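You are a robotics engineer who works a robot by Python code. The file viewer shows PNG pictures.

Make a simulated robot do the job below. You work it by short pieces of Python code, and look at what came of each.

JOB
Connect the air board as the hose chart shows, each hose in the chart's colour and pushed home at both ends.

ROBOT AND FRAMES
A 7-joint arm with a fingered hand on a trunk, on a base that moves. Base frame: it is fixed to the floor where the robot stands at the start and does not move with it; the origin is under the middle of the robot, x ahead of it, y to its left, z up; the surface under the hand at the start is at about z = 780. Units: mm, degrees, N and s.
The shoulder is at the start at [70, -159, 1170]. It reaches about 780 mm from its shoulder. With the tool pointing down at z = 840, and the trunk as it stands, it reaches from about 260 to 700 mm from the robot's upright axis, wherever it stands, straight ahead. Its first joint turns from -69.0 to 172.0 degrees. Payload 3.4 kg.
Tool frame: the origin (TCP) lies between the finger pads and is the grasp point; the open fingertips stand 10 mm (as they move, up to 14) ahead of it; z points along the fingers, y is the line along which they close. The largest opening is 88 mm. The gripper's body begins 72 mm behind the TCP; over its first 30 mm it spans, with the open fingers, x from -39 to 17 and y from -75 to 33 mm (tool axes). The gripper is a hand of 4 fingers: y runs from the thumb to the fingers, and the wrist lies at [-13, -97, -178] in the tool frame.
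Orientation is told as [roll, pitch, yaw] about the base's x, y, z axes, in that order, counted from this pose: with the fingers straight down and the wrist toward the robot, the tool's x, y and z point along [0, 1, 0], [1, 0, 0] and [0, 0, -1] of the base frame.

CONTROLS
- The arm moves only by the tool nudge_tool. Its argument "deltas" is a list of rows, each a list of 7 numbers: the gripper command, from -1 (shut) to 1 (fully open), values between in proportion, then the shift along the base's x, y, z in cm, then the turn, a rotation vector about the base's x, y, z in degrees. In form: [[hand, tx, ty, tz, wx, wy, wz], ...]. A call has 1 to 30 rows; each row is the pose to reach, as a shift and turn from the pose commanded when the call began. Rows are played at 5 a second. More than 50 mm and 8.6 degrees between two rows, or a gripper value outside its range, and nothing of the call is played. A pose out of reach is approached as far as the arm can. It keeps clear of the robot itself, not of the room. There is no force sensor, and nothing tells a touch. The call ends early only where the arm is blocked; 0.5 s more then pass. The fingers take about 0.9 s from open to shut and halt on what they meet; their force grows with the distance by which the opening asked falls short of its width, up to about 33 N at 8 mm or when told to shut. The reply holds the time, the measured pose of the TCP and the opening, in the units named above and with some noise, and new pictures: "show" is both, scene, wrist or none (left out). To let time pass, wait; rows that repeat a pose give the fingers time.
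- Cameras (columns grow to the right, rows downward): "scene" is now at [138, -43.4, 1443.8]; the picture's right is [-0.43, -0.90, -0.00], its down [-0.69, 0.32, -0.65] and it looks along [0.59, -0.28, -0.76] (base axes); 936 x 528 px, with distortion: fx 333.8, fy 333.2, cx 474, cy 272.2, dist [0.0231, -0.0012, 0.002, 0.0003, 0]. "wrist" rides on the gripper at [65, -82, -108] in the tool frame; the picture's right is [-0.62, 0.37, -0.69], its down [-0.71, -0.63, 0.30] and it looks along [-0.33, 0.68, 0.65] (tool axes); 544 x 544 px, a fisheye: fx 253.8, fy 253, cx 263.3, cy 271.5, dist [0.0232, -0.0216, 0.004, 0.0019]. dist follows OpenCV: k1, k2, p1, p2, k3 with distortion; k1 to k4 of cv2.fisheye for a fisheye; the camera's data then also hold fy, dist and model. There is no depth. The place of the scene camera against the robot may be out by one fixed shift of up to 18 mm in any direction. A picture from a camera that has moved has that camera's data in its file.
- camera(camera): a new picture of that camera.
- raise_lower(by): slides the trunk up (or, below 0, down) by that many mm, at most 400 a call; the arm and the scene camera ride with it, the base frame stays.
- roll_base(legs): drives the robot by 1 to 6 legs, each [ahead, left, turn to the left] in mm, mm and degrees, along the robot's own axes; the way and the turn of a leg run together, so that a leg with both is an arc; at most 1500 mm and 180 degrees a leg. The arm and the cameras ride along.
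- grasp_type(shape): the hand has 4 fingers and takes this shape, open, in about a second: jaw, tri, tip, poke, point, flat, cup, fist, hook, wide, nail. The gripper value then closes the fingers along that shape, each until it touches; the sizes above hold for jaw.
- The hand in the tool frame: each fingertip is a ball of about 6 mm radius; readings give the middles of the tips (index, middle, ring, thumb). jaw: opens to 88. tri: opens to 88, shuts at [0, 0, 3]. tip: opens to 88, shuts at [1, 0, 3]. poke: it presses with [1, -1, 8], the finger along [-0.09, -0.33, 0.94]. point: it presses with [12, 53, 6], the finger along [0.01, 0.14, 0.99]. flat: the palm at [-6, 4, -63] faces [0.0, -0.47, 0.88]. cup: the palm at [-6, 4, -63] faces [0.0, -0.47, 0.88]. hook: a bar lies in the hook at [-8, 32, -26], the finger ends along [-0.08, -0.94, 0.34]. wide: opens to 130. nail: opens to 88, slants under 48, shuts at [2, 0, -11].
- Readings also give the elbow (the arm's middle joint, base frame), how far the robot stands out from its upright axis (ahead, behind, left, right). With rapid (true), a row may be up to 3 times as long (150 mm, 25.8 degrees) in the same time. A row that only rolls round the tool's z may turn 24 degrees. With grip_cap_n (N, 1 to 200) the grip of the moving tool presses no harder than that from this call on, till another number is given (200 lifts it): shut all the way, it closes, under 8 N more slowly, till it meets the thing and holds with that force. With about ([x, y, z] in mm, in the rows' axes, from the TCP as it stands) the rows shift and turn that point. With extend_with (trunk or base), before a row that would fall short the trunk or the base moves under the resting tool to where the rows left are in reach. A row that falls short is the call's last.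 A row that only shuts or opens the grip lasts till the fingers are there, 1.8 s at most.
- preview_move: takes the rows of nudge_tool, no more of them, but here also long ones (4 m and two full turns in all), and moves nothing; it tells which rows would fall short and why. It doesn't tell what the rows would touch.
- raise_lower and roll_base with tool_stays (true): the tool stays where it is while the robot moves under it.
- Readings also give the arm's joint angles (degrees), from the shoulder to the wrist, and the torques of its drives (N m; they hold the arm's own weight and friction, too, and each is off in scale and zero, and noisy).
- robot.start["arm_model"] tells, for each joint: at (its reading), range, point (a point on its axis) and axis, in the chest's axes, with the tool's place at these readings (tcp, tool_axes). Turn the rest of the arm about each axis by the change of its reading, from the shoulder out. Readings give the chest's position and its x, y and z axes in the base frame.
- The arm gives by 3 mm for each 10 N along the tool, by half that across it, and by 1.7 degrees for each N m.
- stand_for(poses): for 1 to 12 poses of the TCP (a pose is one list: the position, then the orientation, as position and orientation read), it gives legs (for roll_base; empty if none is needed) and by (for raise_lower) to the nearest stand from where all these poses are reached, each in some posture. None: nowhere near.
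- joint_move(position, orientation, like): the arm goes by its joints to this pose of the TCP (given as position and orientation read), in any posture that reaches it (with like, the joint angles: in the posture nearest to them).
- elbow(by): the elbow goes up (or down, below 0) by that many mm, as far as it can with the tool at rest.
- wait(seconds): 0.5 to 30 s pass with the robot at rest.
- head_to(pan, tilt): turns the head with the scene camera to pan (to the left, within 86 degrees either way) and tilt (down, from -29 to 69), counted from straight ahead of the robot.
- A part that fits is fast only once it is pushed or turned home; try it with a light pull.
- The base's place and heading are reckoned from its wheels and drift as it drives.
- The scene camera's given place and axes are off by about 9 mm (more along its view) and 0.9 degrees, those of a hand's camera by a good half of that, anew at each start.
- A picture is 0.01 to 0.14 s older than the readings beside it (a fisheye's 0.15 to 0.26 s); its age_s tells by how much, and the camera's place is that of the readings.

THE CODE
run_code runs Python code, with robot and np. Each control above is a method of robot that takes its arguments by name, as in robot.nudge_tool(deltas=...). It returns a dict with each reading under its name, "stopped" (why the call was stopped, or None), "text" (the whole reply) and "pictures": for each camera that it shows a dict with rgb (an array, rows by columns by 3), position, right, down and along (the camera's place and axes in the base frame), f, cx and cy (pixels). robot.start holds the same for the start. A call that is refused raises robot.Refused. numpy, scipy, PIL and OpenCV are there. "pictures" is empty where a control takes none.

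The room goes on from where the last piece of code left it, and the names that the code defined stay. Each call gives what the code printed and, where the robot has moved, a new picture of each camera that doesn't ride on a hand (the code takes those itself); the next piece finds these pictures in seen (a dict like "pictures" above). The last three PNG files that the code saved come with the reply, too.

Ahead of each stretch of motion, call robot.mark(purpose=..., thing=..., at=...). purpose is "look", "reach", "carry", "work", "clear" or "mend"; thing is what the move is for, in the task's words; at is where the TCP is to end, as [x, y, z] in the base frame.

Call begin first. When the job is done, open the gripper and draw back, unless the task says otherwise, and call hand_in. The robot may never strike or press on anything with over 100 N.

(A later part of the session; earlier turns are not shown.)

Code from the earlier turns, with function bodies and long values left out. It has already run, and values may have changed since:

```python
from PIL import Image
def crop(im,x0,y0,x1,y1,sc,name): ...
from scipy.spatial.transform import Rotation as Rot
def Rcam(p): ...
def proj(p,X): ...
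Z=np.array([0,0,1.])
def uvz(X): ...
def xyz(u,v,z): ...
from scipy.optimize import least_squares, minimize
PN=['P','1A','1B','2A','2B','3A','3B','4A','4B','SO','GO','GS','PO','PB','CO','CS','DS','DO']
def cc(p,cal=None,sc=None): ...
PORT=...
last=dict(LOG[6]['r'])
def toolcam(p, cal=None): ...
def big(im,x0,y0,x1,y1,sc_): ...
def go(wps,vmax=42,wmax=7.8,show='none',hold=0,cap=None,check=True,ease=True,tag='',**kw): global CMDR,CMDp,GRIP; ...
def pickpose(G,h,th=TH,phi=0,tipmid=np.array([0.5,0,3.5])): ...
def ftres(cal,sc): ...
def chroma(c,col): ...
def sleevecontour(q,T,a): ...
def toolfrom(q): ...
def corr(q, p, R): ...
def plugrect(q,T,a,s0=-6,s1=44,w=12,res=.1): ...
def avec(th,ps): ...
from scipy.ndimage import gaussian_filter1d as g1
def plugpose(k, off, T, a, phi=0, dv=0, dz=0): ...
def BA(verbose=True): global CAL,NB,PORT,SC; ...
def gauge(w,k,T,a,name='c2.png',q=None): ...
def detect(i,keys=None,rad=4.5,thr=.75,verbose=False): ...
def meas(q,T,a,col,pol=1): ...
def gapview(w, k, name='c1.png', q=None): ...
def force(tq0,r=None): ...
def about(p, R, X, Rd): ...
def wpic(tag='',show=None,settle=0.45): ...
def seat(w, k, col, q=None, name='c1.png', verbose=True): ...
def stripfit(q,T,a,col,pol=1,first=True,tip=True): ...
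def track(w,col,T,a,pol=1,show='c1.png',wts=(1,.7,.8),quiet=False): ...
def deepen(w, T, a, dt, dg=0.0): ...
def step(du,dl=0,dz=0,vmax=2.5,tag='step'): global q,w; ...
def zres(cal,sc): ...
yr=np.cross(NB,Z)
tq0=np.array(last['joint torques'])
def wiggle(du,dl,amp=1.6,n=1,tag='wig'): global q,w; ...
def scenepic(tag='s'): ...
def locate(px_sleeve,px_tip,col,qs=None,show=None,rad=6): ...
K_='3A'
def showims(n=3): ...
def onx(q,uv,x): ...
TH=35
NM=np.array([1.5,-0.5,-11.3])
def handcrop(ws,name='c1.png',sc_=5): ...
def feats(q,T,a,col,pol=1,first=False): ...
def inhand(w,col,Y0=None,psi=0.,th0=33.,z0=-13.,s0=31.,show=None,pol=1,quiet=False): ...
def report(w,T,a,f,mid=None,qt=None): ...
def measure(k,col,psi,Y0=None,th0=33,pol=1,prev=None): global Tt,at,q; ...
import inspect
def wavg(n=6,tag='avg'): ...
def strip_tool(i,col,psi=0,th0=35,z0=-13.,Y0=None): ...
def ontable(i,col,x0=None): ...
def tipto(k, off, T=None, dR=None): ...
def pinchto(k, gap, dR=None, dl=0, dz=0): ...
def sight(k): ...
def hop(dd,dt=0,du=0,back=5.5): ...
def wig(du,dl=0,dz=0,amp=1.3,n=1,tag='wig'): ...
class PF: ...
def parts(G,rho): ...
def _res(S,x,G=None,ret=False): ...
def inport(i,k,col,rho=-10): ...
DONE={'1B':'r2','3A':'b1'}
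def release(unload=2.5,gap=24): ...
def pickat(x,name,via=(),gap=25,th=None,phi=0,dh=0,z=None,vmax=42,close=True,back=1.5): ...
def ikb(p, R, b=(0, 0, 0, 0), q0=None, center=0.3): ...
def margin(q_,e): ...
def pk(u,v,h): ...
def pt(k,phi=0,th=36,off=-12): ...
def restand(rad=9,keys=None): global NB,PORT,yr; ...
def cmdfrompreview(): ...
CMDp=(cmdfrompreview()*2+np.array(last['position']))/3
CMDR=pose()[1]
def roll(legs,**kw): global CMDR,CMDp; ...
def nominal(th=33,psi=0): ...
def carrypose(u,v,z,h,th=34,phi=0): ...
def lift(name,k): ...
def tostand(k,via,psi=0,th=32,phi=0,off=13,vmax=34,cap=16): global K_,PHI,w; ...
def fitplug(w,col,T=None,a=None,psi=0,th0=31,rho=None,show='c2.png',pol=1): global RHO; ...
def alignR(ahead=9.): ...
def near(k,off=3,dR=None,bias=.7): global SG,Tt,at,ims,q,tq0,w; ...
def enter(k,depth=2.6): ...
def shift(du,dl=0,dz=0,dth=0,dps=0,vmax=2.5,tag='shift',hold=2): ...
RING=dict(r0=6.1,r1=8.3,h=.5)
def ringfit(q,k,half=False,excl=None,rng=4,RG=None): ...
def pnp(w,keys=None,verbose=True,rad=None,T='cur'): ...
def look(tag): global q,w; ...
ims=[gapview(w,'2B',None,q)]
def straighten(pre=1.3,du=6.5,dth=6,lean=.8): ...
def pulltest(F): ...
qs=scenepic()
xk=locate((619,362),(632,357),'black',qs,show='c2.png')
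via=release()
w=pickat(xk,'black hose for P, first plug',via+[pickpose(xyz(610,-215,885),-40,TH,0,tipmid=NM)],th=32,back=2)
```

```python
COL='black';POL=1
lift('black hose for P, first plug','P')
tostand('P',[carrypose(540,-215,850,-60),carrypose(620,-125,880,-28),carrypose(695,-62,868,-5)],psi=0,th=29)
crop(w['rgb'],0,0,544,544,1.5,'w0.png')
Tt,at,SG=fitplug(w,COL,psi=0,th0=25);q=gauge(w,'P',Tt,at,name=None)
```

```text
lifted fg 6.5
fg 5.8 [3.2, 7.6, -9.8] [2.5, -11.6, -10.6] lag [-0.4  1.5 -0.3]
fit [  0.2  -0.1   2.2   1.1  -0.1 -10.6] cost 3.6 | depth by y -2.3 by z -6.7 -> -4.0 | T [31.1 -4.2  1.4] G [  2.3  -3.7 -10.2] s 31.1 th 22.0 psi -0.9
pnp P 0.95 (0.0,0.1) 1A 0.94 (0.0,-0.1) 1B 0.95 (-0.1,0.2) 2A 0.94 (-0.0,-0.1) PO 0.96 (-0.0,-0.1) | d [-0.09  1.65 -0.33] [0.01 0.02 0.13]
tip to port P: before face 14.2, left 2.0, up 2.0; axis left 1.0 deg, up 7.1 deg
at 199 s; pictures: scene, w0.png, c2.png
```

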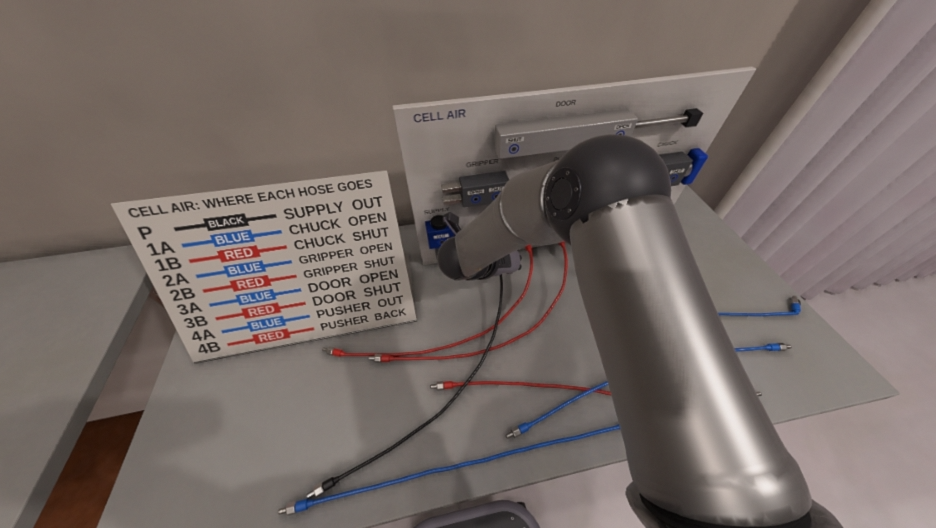

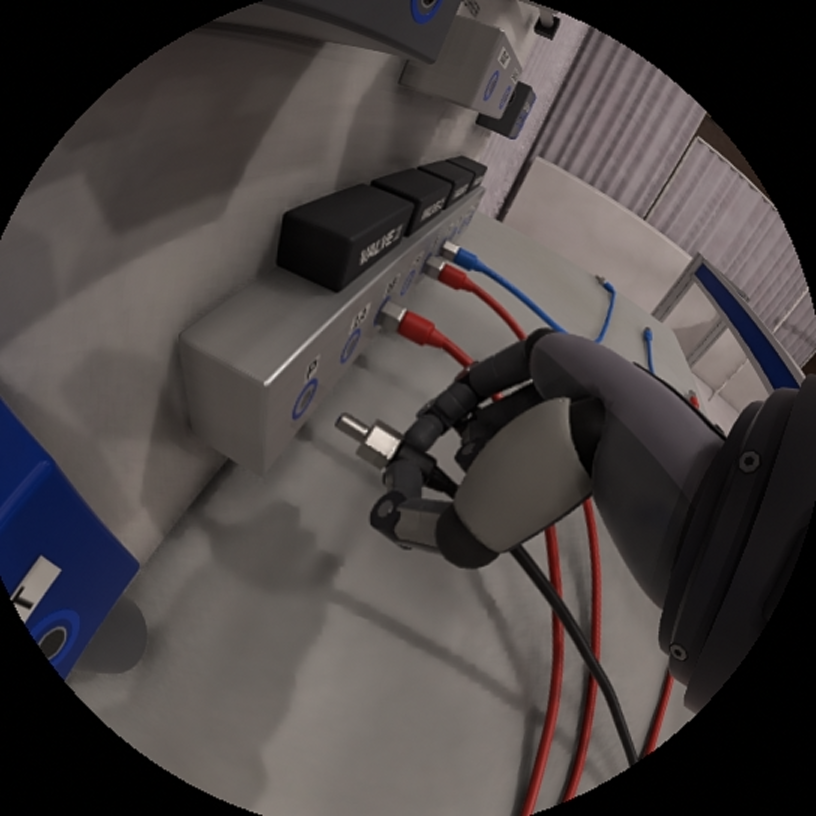

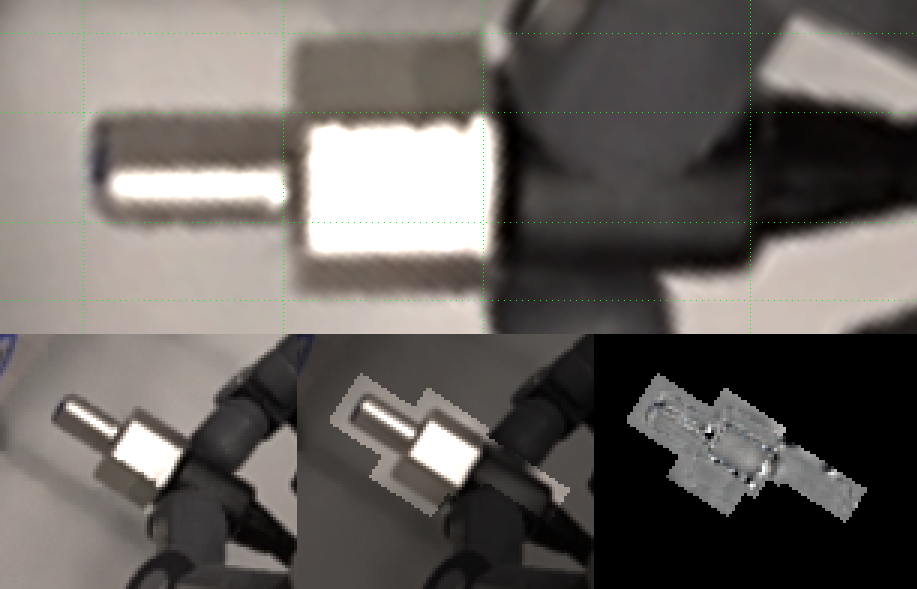

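```python
src=inspect.getsource(fitplug).replace("dd=(dy/1.5**2+dz/1.3**2)/(1/1.5**2+1/1.3**2+1/2.2**2)","dd=(dy/1.2**2+dz/3.**2-1.9/1.6**2)/(1/1.2**2+1/3.**2+1/1.6**2)")
exec(src);FITSRC=src
Tt,at,SG=fitplug(w,COL,psi=0,th0=25,show=None);q=gauge(w,'P',Tt,at,name=None)
near('P');showims()
```

```text
fit [  0.2  -0.1   2.2   1.1  -0.1 -10.6] cost 3.6 | depth by y -2.3 by z -6.7 -> -2.6 | T [30.5 -3.3  2.3] G [ 1.7 -2.8 -9.3] s 31.1 th 22.0 psi -0.9
pnp P 0.95 (0.0,0.1) 1A 0.94 (0.0,-0.1) 1B 0.95 (-0.1,0.2) 2A 0.94 (-0.0,-0.1) PO 0.96 (-0.0,-0.1) | d [-0.09  1.65 -0.33] [0.01 0.02 0.13]
tip to port P: before face 14.3, left 1.2, up 0.8; axis left 1.0 deg, up 7.1 deg
lean kept 4.8 deg
fit [ -0.3  -0.1   2.9  -0.1  -0.1 -10.7] cost 3.9 | depth by y -2.7 by z -6.9 -> -2.8 | T [30.3 -2.8  2.9] G [ 1.6 -2.7 -9.3] s 31.1 th 23.0 psi -0.0
depth change 0.8
pnp P 0.90 (-0.0,0.1) 1A 0.92 (-0.0,-0.2) 1B 0.93 (0.1,0.2) 2A 0.91 (-0.0,-0.1) SO 0.89 (0.5,-0.2) PO 0.97 (-0.1,-0.0) | d [-0.17  0.94 -1.61] [0.03 0.04 0.12]
tip to port P: before face 1.8, left -0.6, up -0.7; axis left 2.4 deg, up 3.2 deg
at 201 s; pictures: scene, c2.png, c1.png
```

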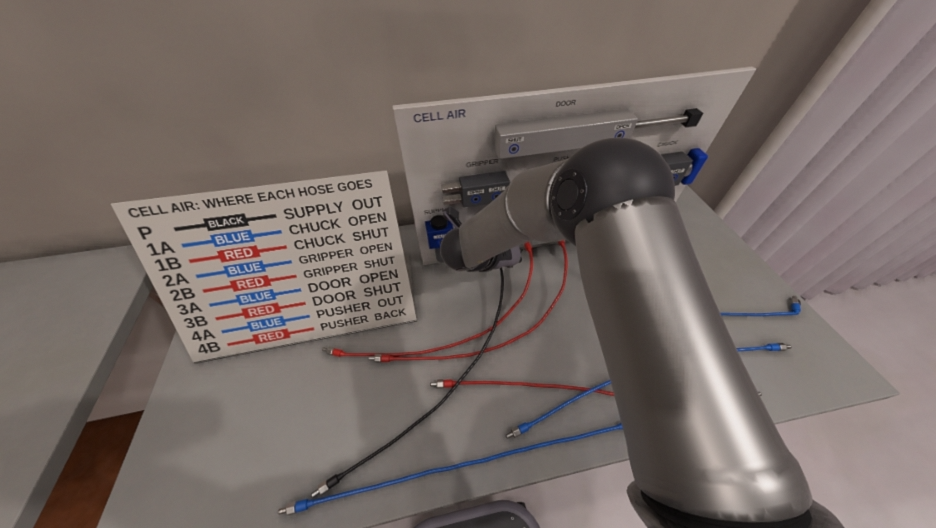

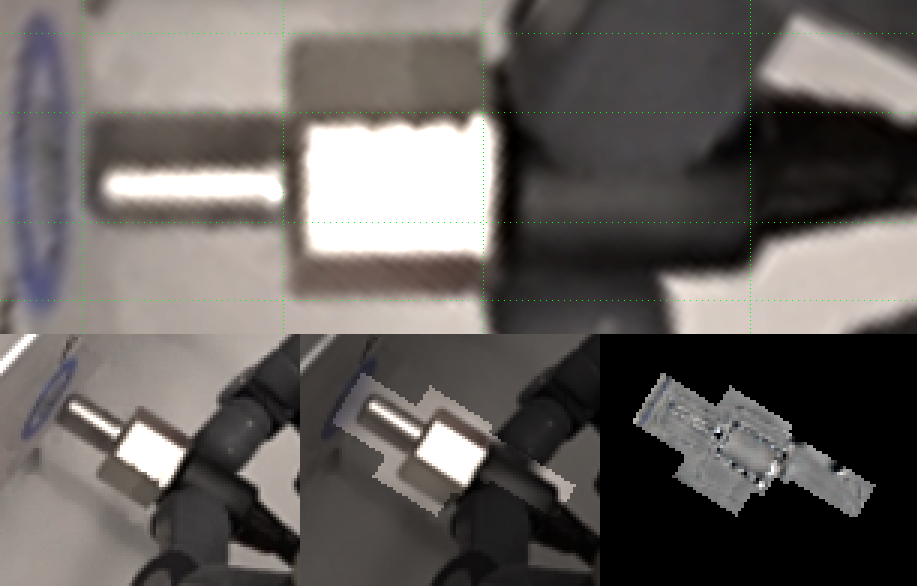

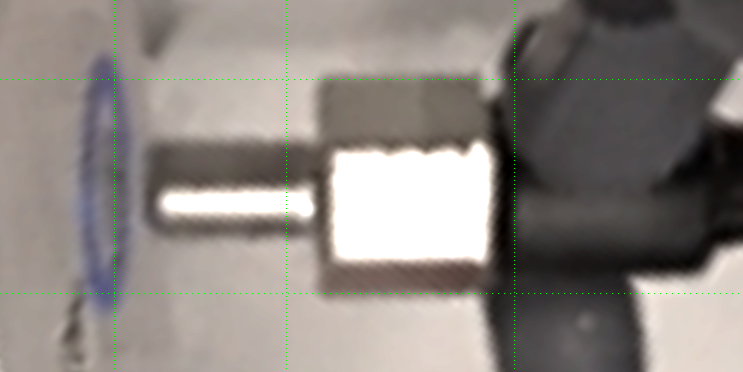

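```python
def seat(w,k,col,q=None,name=None,verbose=False):
    res=.1;W=14;S0=-4
    c=plugrect(q,PORT[k],NB,S0,44,W,res).astype(np.float32);t_=np.arange(W,-W,-res);s_=np.arange(S0,44,res)
    C=chroma(c,col);L=np.log(c.mean(-1)+20);sl=lambda a_,b_:slice(int((a_-S0)/res),int((b_-S0)/res));tl=lambda a_,b_:slice(int((W-b_)/res),int((W-a_)/res))
    g=g1(C[tl(-6.2,-4.2)].mean(0),3,order=1);m=(s_>9)&(s_<26);sj=s_[m][g[m].argmax()]
    g=np.abs(g1(L[:,sl(sj-9,sj-3)].mean(1),3,order=1));tt=np.arange(-3,3,.05)
    b=max((np.sqrt(np.interp(t+r,t_[::-1],g[::-1])*np.interp(t-r,t_[::-1],g[::-1])),t) for t in tt for r in np.arange(7,8.3,.1))
    return sj-12,b[1]
r_=enter('P',3.1);showims(2)
```

```text
enter: gap 10.4 off -0.0 | F [ 1.6 -0.9 -0.2] fg 5.7 | pinch before 28.7 left -1.6 up -1.7 | tip(est) before -2.3 deep 0.2 across -0.2 | cam before 19 | 5 rings
at 202 s; pictures: scene, c1.png
```

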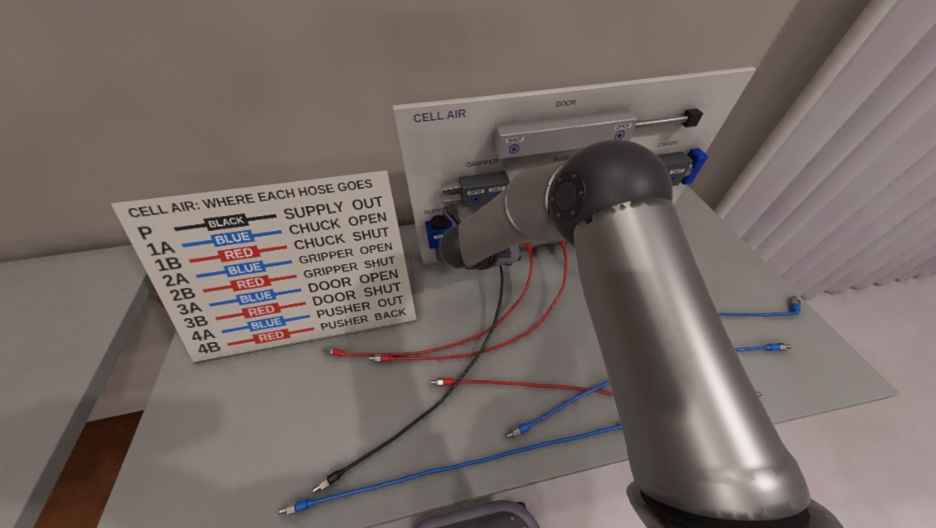

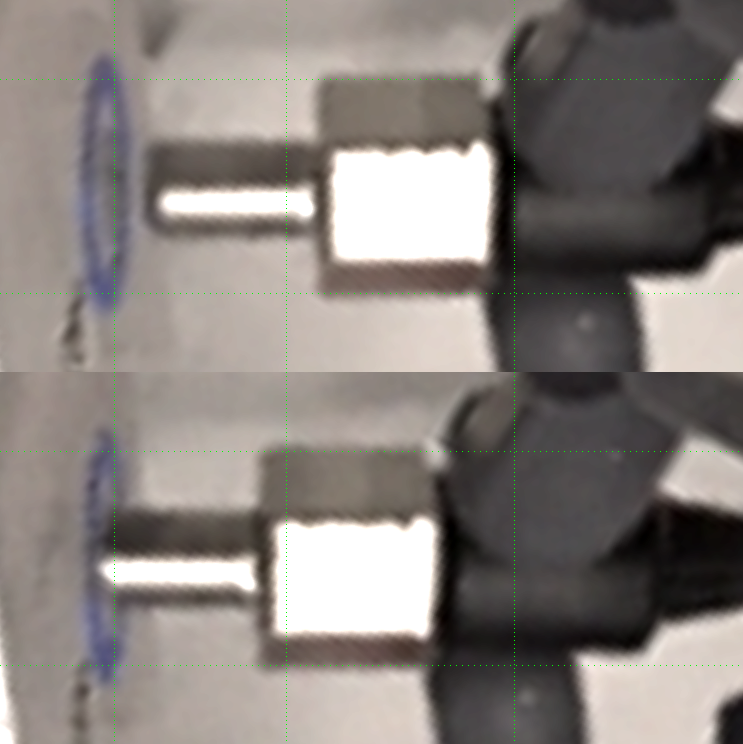

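```python
g_,o_,F=straighten()
if g_<7.5 and F[0]<11 and last['finger_gap']>3: g_,o_,F=wig(8.5,2.4,.6,amp=1.3,n=2)
showims(3)
```

```text
straighten: gap 6.1 off -0.2 | F [5.7 2.  1.8] fg 5.7 | pinch before 24.4 left -1.2 up -0.6 | tip(est) before -6.3 deep -3.7 across -1.8 | cam before 28 | 6 rings
wig: gap -0.7 off 0.3 | F [12.6  2.6  1. ] fg 5.7 | pinch before 18.2 left 0.6 up 0.3 | tip(est) before -12.5 deep -5.6 across -1.0 | cam before 22 | 6 rings
at 207 s; pictures: scene, c1.png
```

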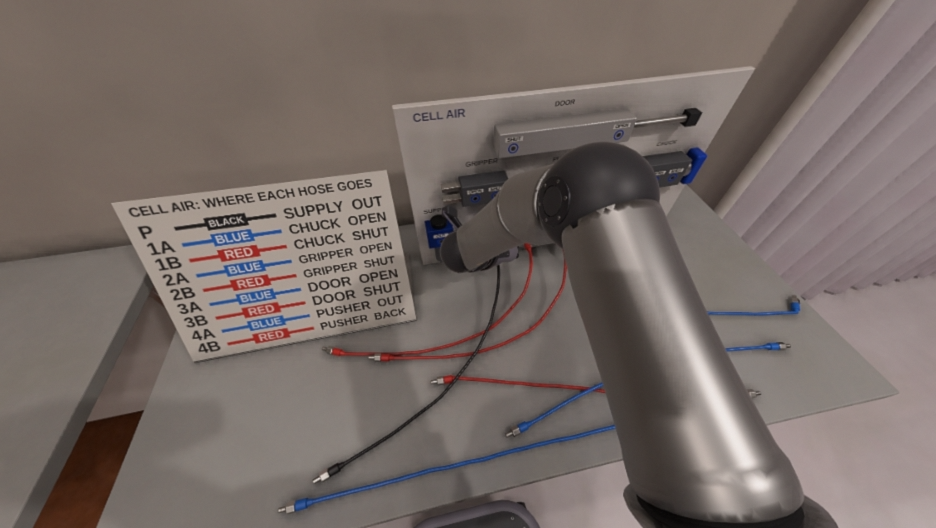

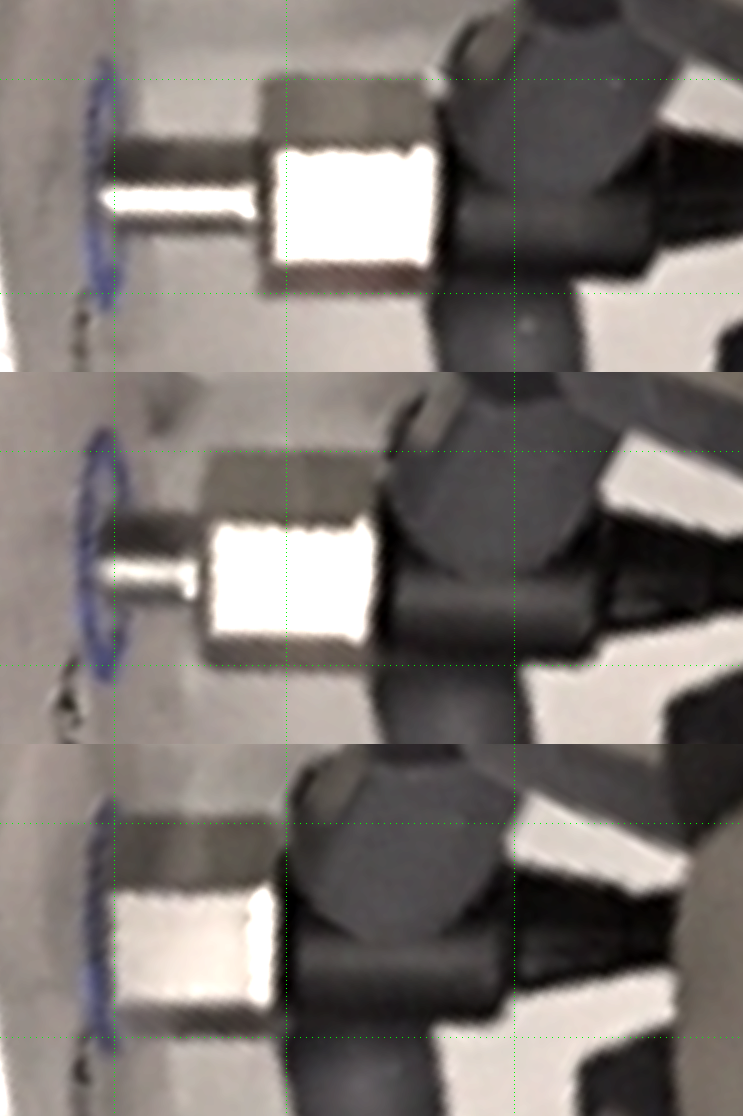

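```python
pulltest(F);showims(2)
qs=scenepic();xk=locate((334,471),(314,481),'black',qs,show='c2.png')
print(margin(*ikb(*pk(*xk))),margin(*ikb(*pt('SO',25,30))))
p1,R1=pt('SO',25,27);print('cam',uvz(p1+R1@[65,-82,-108]),'wrist',uvz(p1+R1@[-13,-97,-178]))
```

```text
pull: gap -1.3 off 1.5 | F [-9.7  0.1  1.4] fg 4.8 | pinch before 20.2 left 0.6 up -0.1 | tip(est) before -10.5 deep -5.5 across -0.7 | cam before 25 | 6 rings
plug [431.2 284.6 108.3] 0.54
 19/j4  39/j2
cam [ 780.6   80.3 1025.7] wrist [ 679.3   81.2 1056.5]
at 209 s; pictures: scene, c1.png, c2.png
```

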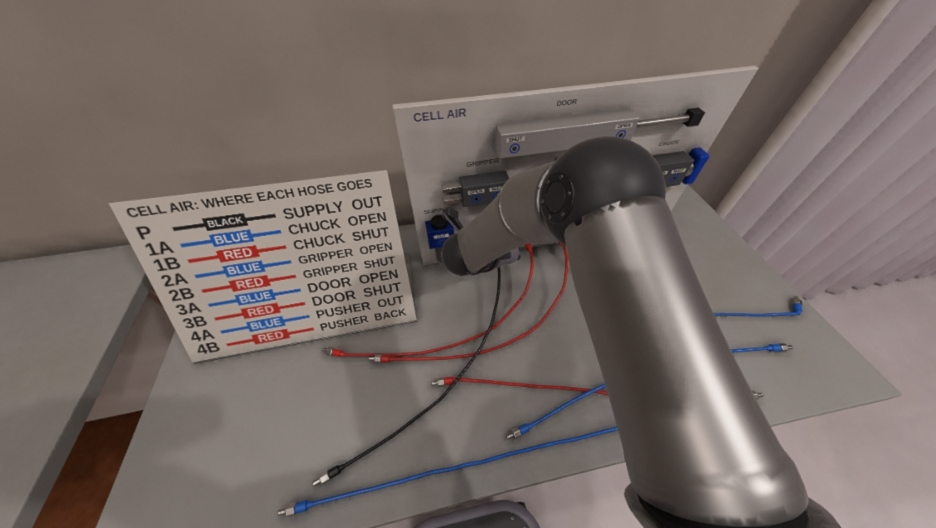

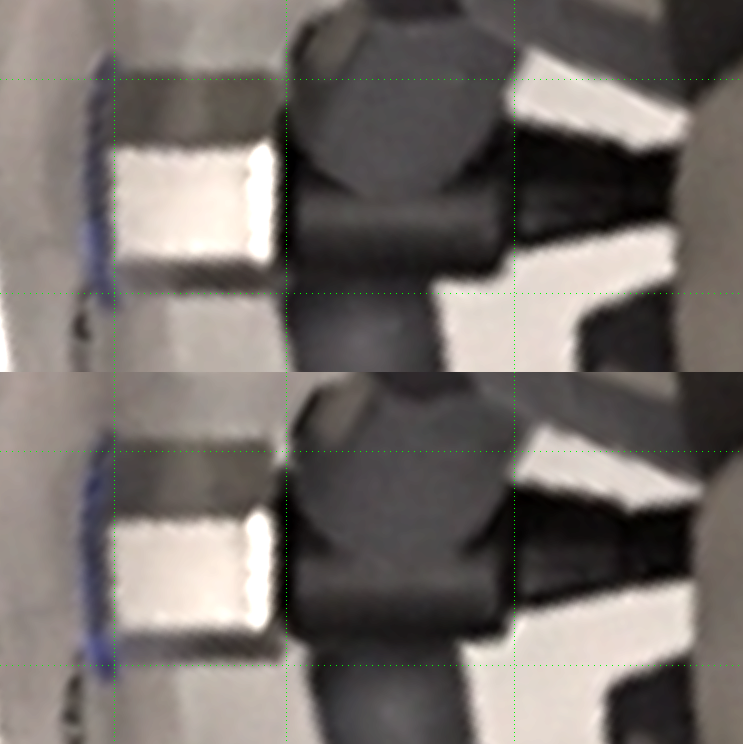

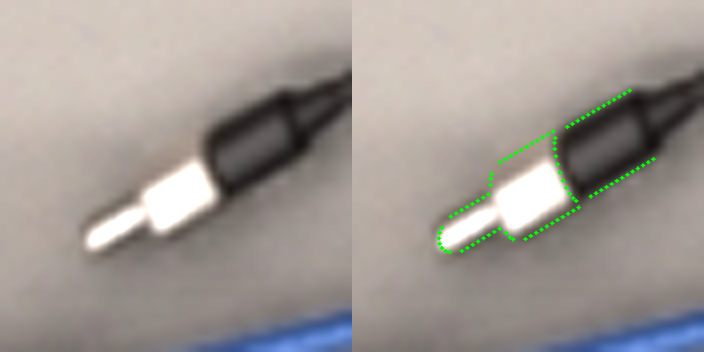

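```python
def pulltest(F):
    c0=CMDp.copy()
    go([(c0+1.0*NB,CMDR),(c0-(F[0]*.56+4.2)*NB+F[1]*.85*yr-.25*F[2]*Z,CMDR)],vmax=4,hold=2,ease=False);return look('pull')
DONE['P']='k'
via=release(unload=4)
w=pickat(xk,'black hose, second plug',via+[pickpose(xyz(600,90,895),45,TH,0,tipmid=NM)],back=2);handcrop([w]);print(last['clock'])
```

```text
lag [-0.2 -2.2  1.7]
gripped 6.8 [2.5, 6.7, -10.0] [2.8, -14.4, -12.3]
217.8
at 218 s; pictures: scene, c1.png
```

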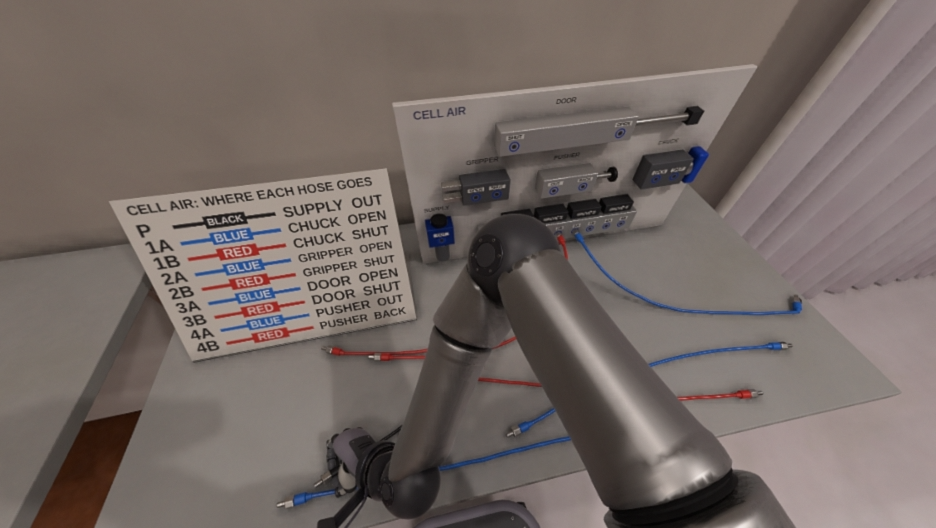

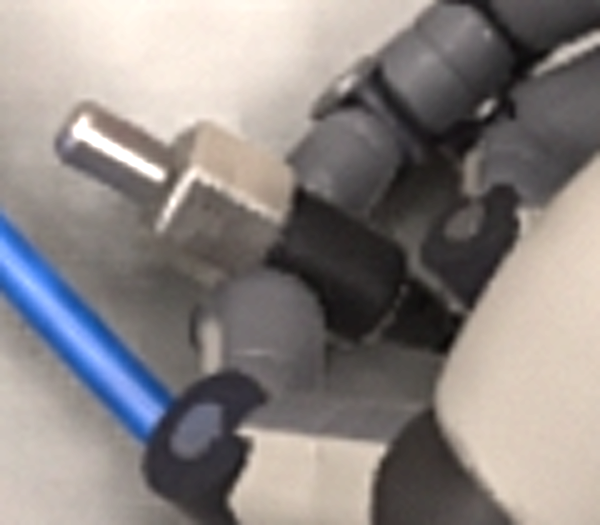

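```python
lift('black hose, second plug to SUPPLY OUT','SO')
tostand('SO',[carrypose(475,265,850,78),carrypose(575,185,880,35,32,10),carrypose(680,80,893,2,30,22)],psi=-2,th=29,phi=25)
crop(w['rgb'],0,0,544,544,1.5,'w0.png')
Tt,at,SG=fitplug(w,COL,psi=-2,th0=25);q=gauge(w,'SO',Tt,at,name=None)
```

```text
lifted fg 6.7
fg 5.9 [2.5, 6.7, -10.0] [2.2, -12.9, -12.0] lag [-0.2 -1.1  0.5]
fit [ 1.3  0.1  0.2  0.5 -8.3 10.8] cost 4.2 | depth by y -2.1 by z -1.6 -> -2.0 | T [30.9 -7.  -5.7] G [  3.2  -3.1 -12.5] s 28.8 th 13.8 psi -7.6
pnp P 0.85 (-0.3,0.5) 1A 0.90 (0.2,-0.3) SO 0.78 (0.0,0.0) GO 0.97 (-0.2,-0.2) | d [1.18 0.52 1.07] [-0.04  0.08  0.1 ]
tip to port SO: before face 15.5, left -1.3, up 9.4; axis left -1.2 deg, up 16.0 deg
at 224 s; pictures: scene, w0.png, c2.png
```

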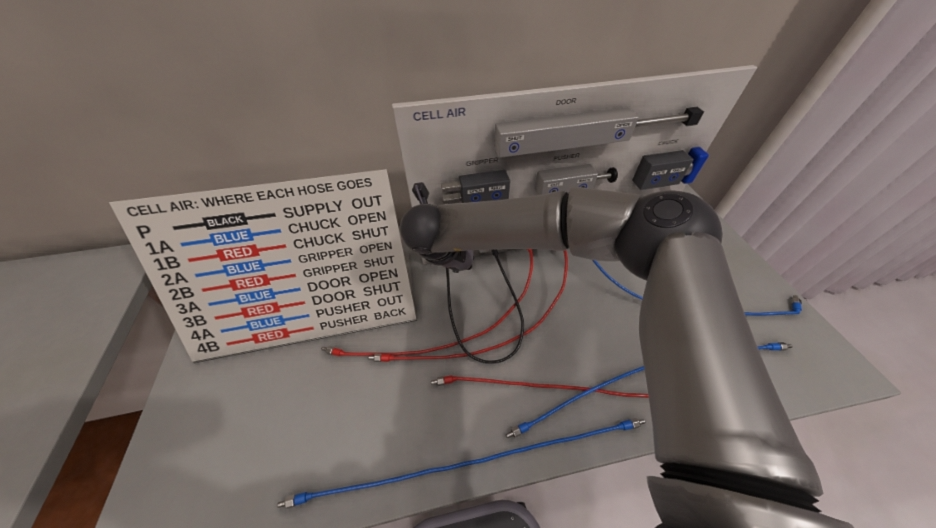

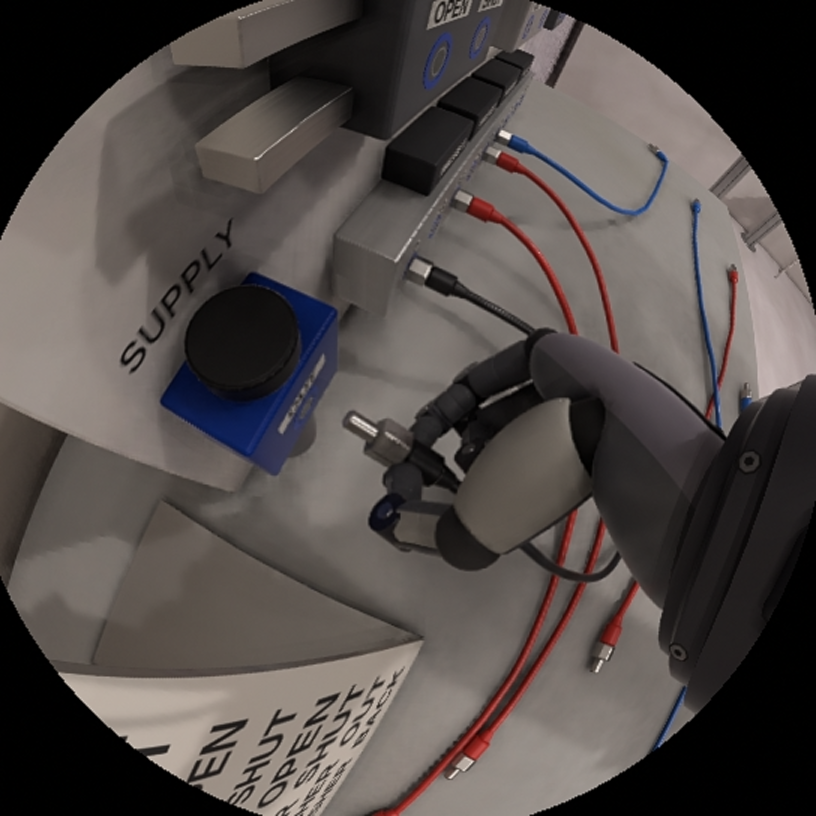

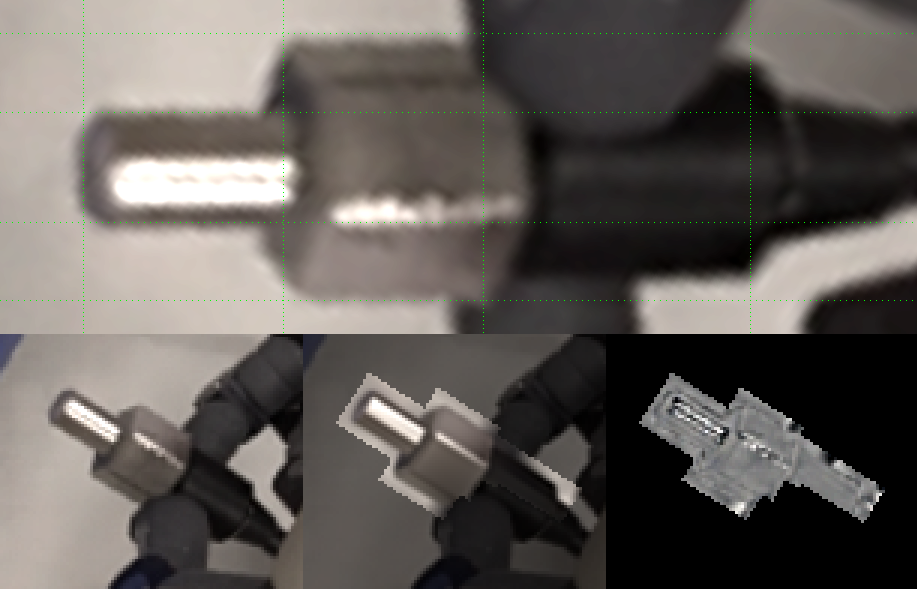

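```python
src=inspect.getsource(ringfit)
src=src.replace("Tm=cv2.GaussianBlur(((rr>RG['r0'])&(rr<RG['r1'])).astype(np.float32),(0,0),.85*SS)","Tm=cv2.GaussianBlur((((rr>RG['r0'])&(rr<RG['r1'])) if k!='SO' else rr<RG['r0']).astype(np.float32),(0,0),.85*SS)")
src=src.replace("    y2,x2=np.mgrid","    if k=='SO': C=-C\n    y2,x2=np.mgrid")
exec(src);RINGSRC=src
def camfrom(w,p,R):
    qt=toolcam(w);o=dict(w);Rc=R@Rcam(qt);o.update(position=p+R@qt['position'],right=Rc[:,0],down=Rc[:,1],along=Rc[:,2]);return o
def pnp(w,keys=None,verbose=True,T='cur',prior=None,graze=.07):
    q=cc(w) if prior is None else camfrom(w,*prior);sp=1.3 if prior is None else .6;obs=[];ex=None
    if isinstance(T,str): T=(Tt,at)
    if T is not None:
        p,R=toolfrom(q);ex=[(p+R@(T[0]-4*T[1]),p+R@(T[0]-12*T[1]),4.2),(p+R@(T[0]-20*T[1]),p+R@(T[0]-60*T[1]),9.5)]
    for k in keys or PN:
        d=PORT[k]-q['position'];D=np.linalg.norm(d);dn=d/D
        if dn@NB<graze or dn@q['along']<.42 or D>280: continue
        f=ringfit(q,k,half=k in DONE,excl=ex,rng=int(np.clip((3.5 if prior is None else 2.2)*q['f']/D,3,9)))
        if f and f[1]>(.82 if k in DONE else .75): obs.append((k,f[0],f[1]))
    w['obs']=obs
    if not obs: print('no ports');return q
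    X=np.array([PORT[k]+RING['h']*NB for k,_,_ in obs]);uv=np.array([o[1] for o in obs]);man=lambda k:k=='P' or k[0] in'1234'
    sg=np.array([np.hypot(.15*(2.5 if k in DONE else 1),(.1 if k==K_ else .25 if man(k) and man(K_) else .4)*q['f']/np.linalg.norm(PORT[k]-q['position'])) for k,_,_ in obs])[:,None]
    def mk(x):
        R=Rot.from_rotvec(np.radians(x[3:])).as_matrix()@Rcam(q);o=dict(q);o.update(position=q['position']+x[:3],right=R[:,0],down=R[:,1],along=R[:,2]);return o
    o=least_squares(lambda x:np.r_[((proj(mk(x),X)-uv)/sg).ravel(),x[:3]/sp,x[3:]/.2],np.zeros(6),loss='soft_l1',f_scale=1.5)
    if verbose:
        with np.printoptions(precision=2): print('pnp',' '.join('%s %.2f (%.1f,%.1f)'%(k,s,*e) for (k,_,s),e in zip(obs,proj(mk(o.x),X)-uv)),'| d',uvz(o.x[:3]),o.x[3:])
    return mk(o.x)
q=gauge(w,'SO',Tt,at,name='c2.png')
print('cmd vs pnp',uvz(toolfrom(q)[0]-CMDp),'meas vs pnp',uvz(toolfrom(q)[0]-np.array(last['position'])))
gapview(w,'SO','c1.png',q);alignR(20);print(uvz(PORT['SO']))
```

```text
pnp P 0.85 (-0.1,0.3) 1A 0.90 (0.4,-0.5) 1B 0.89 (-0.3,1.2) GO 0.97 (-0.1,-0.3) PO 0.96 (-0.1,-0.2) | d [1.15 0.65 1.16] [0.01 0.03 0.1 ]
tip to port SO: before face 15.5, left -1.1, up 9.4; axis left -1.2 deg, up 16.0 deg
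cmd vs pnp [ 0.3 -0.6  0.9] meas vs pnp [0.5 0.5 0.4]
lean kept 12.3 deg
[787.6  56.6 889.3]
at 224 s; pictures: c2.png, c1.png
```

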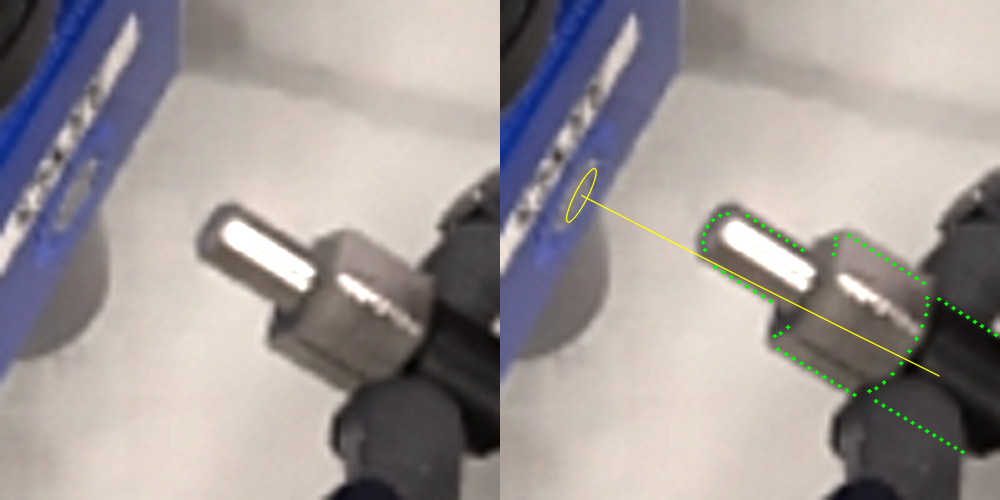

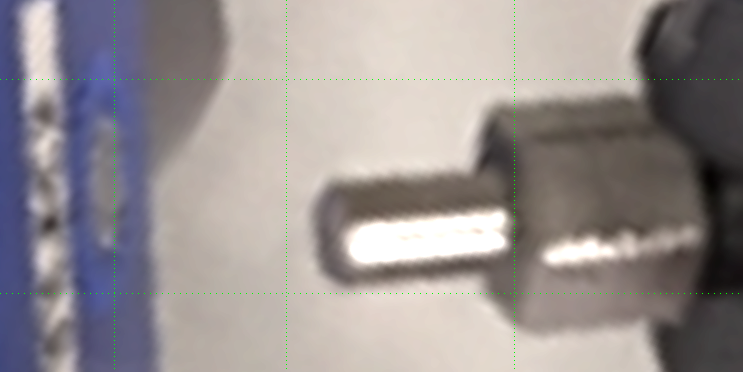

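```python
exec(RINGSRC.replace("else rr<RG['r0'])","else rr<5.2)"))
def predicted(q0,c0):
    p,R=toolfrom(q0);return p+CMDp-c0[0],CMDR@c0[1].T@R
def near(k,off=3,ahead=9.,bias=.7):
    global w,q,Tt,at,tq0,ims,SG
    Tt,at=deepen(w,Tt,at,bias);c0=(CMDp.copy(),CMDR.copy());q0=q
    go([tipto(k,off,dR=alignR(ahead))],vmax=6,wmax=3,hold=3);tq0=np.array(last['joint torques'])
    w=wavg(3,k+' near');T0=Tt.copy();Tt,at,SG=fitplug(w,COL,Tt,at,rho=RHO,pol=POL);Tt,at=deepen(w,Tt,at,bias)
    v=T0-toolcam(w)['position'];v/=np.linalg.norm(v);dd=(Tt-T0)@v;print('depth change %.1f'%dd);Tt,at=deepen(w,Tt,at,-.4*dd)
    q=gauge(w,k,Tt,at,name=None,q=pnp(w,prior=predicted(q0,c0)));ims=[gapview(w,k,None,q)]
def look(tag,prior=None):
    global w,q
    w=wpic(K_+' '+tag,settle=0);q=pnp(w,verbose=False,prior=prior);g_,o_=seat(w,K_,COL,q,name=None,verbose=False);ims.append(gapview(w,K_,None,q))
    p,R=toolfrom(q);e=p+R@(Tt-SG*at)-PORT[K_];e2=p+R@Tt-PORT[K_];sg=sight(K_);F=force(tq0)
    print('%s: gap %.1f off %.1f | F %s fg %.1f | pinch before %.1f left %.1f up %.1f | tip(est) before %.1f deep %.1f across %.1f | cam before %.0f | %d rings'%(tag,g_,o_,F,last['finger_gap'],-e@NB,-e@yr,e[2],-e2@NB,e2@sg,e2@np.cross(NB,sg),-(q['position']-PORT[K_])@NB,len(w['obs'])))
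    return g_,o_,F
def enter(k,depth=3.1):
    robot.mark(purpose='work',thing='push the %s plug home in %s'%(COL,k),at=list(PORT[k]-19*NB))
    p1,R1=tipto(k,-depth);c0=(CMDp.copy(),CMDR.copy());q0=q
    go([(p1-(depth+1.5)*NB,R1),(p1,R1)],vmax=2.5,hold=2);p,R=predicted(q0,c0);return look('enter',prior=(p-(.5+.48*max(0,force(tq0)[0]))*NB,R))
near('SO',ahead=20);showims()
```

```text
lean kept 11.0 deg
fit [ 0.1 -0.1  1.2  0.1 -4.4 12.3] cost 3.9 | depth by y -2.2 by z -1.6 -> -2.1 | T [31.4 -7.9 -7. ] G [  3.3  -3.1 -12.6] s 29.1 th 11.4 psi -9.5
depth change -1.7
pnp GO 0.93 (0.5,0.4) GS 0.94 (-0.3,0.3) | d [-0.59  0.05 -0.99] [ 0.24 -0.01 -0.09]
tip to port SO: before face 3.8, left 0.7, up -0.1; axis left 3.1 deg, up 12.2 deg
at 225 s; pictures: scene, c2.png, c1.png
```

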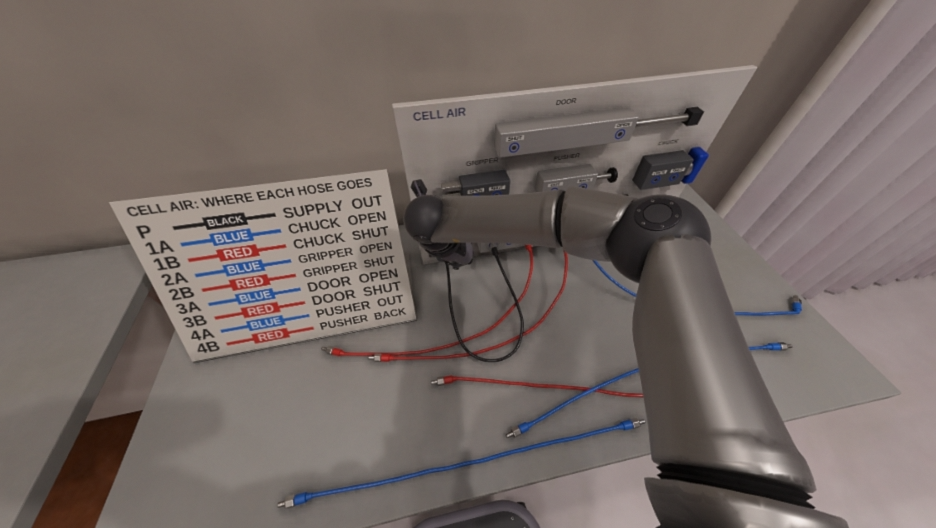

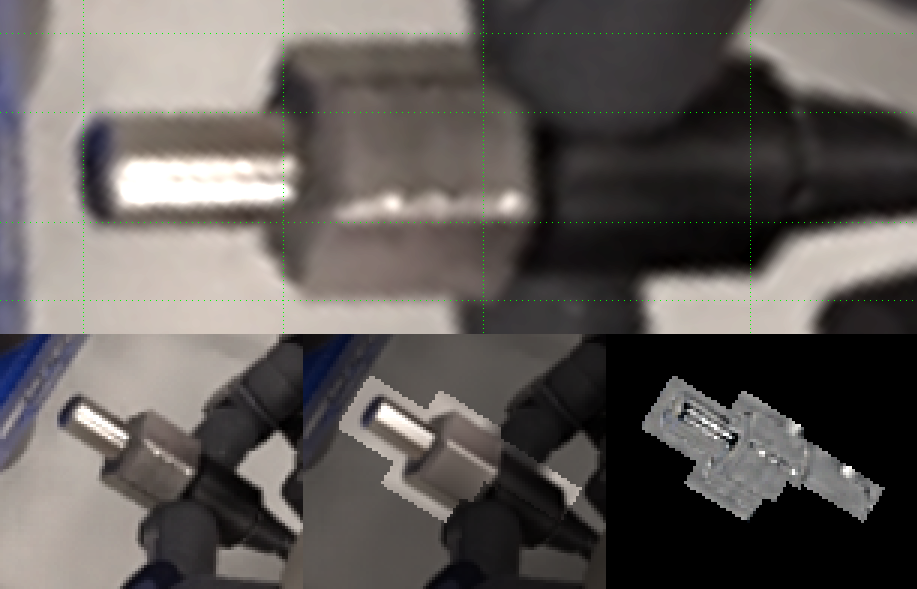

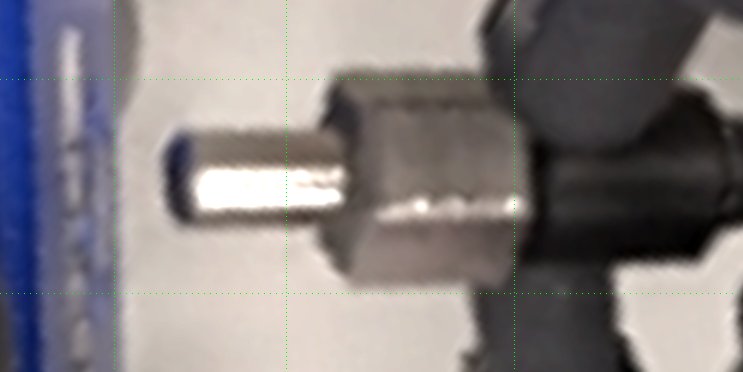

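```python
r_=enter('SO',3.1);showims(2);print(track(w,COL,Tt,at,show=None))
```

```text
no ports
enter: gap 10.4 off -0.0 | F [ 1.7  0.5 -0.6] fg 5.2 | pinch before 26.6 left -1.6 up -6.2 | tip(est) before -1.8 deep 0.0 across 0.0 | cam before 6 | 0 rings
T [29.66 -6.47 -6.58] th 12.4 psi -6.5 t [ 0.  -0.2  0. ] r [3.3 7.7] v [5.89 3.87]
(array([29.7, -6.5, -6.6]), array([ 1. , -0.1,  0.2]))
at 226 s; pictures: scene, c1.png
```

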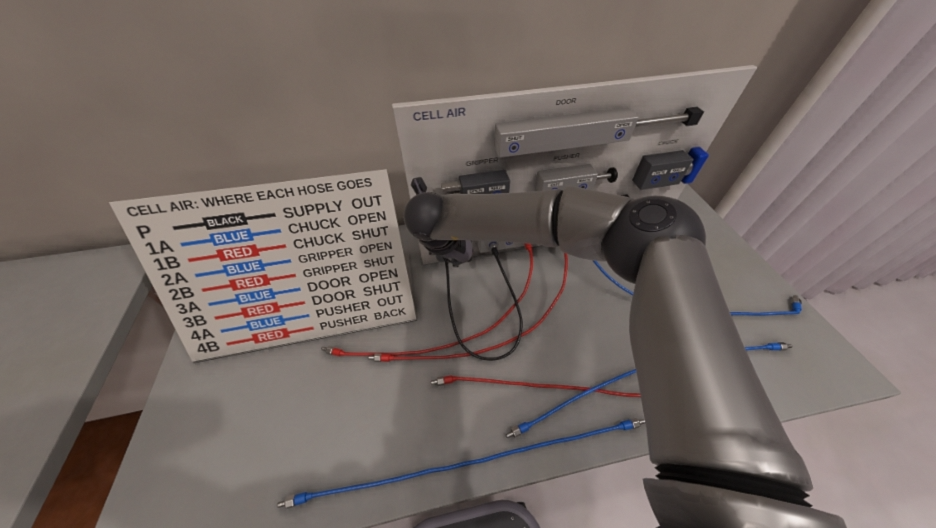

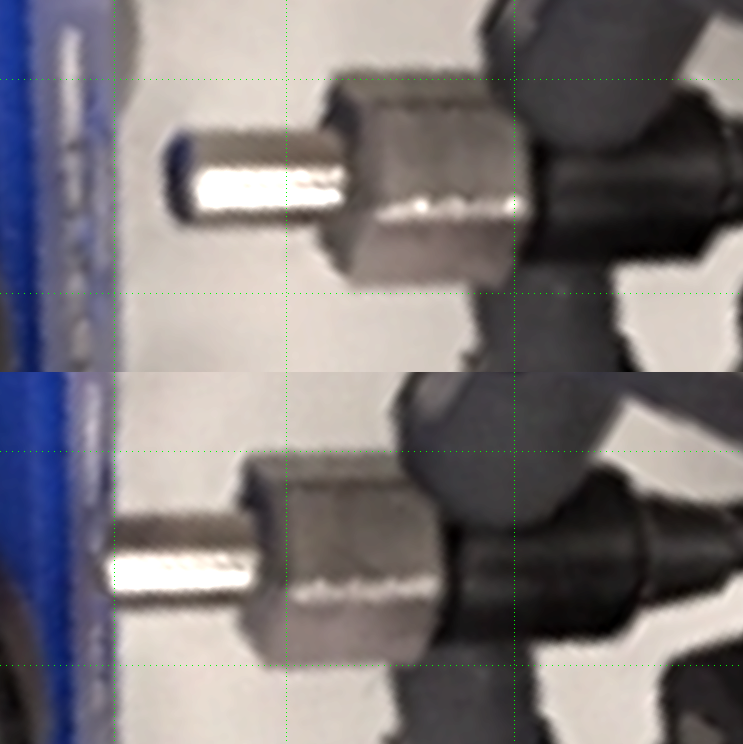

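```python
g_,o_,F=straighten(pre=.8,dth=9);showims(2)
```

```text
straighten: gap 6.7 off -0.5 | F [9.3 2.1 3.7] fg 4.9 | pinch before 23.6 left -6.3 up -3.2 | tip(est) before -3.6 deep -5.6 across -6.3 | cam before 21 | 7 rings
at 229 s; pictures: scene, c1.png
```

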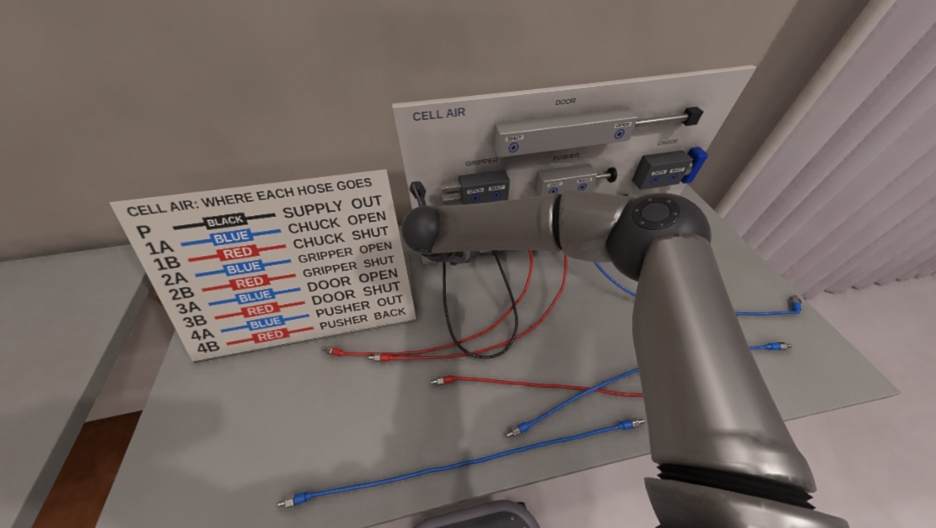

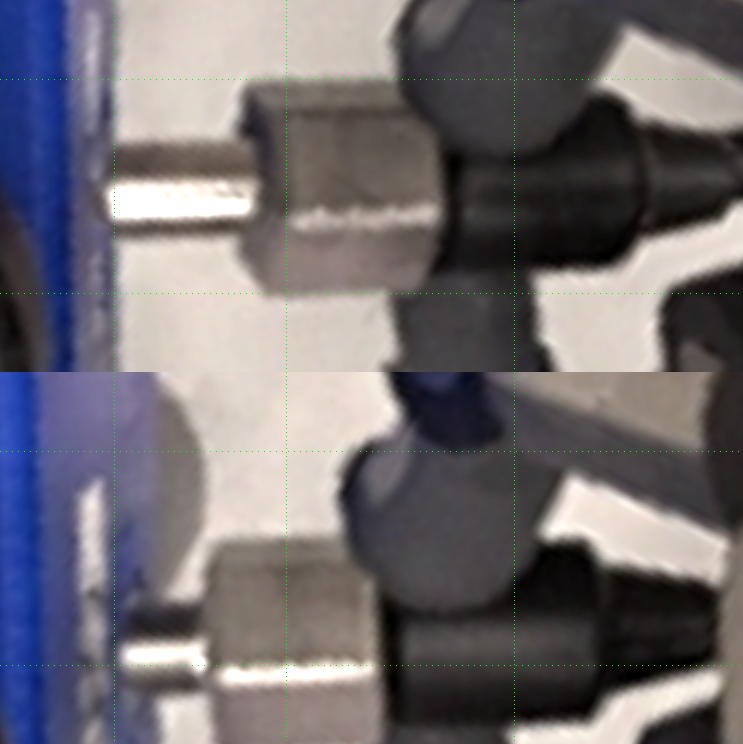

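```python
pnp(w);PN0=list(PN);PN=[k for k in PN0 if k!='SO']
q=pnp(w);p,R=toolfrom(q);e=p+R@(Tt-SG*at)-PORT[K_];print('pinch',-e@NB,-e@yr,e[2],seat(w,K_,COL,q));gapview(w,K_,'c1.png',q);crop(w['rgb'],0,0,544,544,1.5,'w0.png')
```

```text
pnp P 0.86 (-3.1,5.1) 1A 0.79 (-1.4,3.0) 1B 0.87 (-0.5,3.6) SO 0.95 (2.1,-0.1) GO 0.95 (-3.4,-0.6) GS 0.96 (-0.4,-1.2) PO 0.92 (2.5,-0.8) | d [ 0.1  -6.45 -1.35] [0.25 0.81 0.98]
pnp P 0.86 (-0.1,0.8) 1A 0.79 (0.3,-0.3) 1B 0.87 (0.2,1.0) GO 0.95 (-0.1,-0.0) GS 0.96 (-0.3,-0.1) PO 0.92 (-0.1,-0.5) | d [0.86 2.39 0.83] [0.02 0.42 0.11]
pinch 22.228650859961757 2.3192998903434003 -0.9510077783344286 (np.float64(5.40000000000002), np.float64(1.5999999999999837))
at 229 s; pictures: c1.png, w0.png
```

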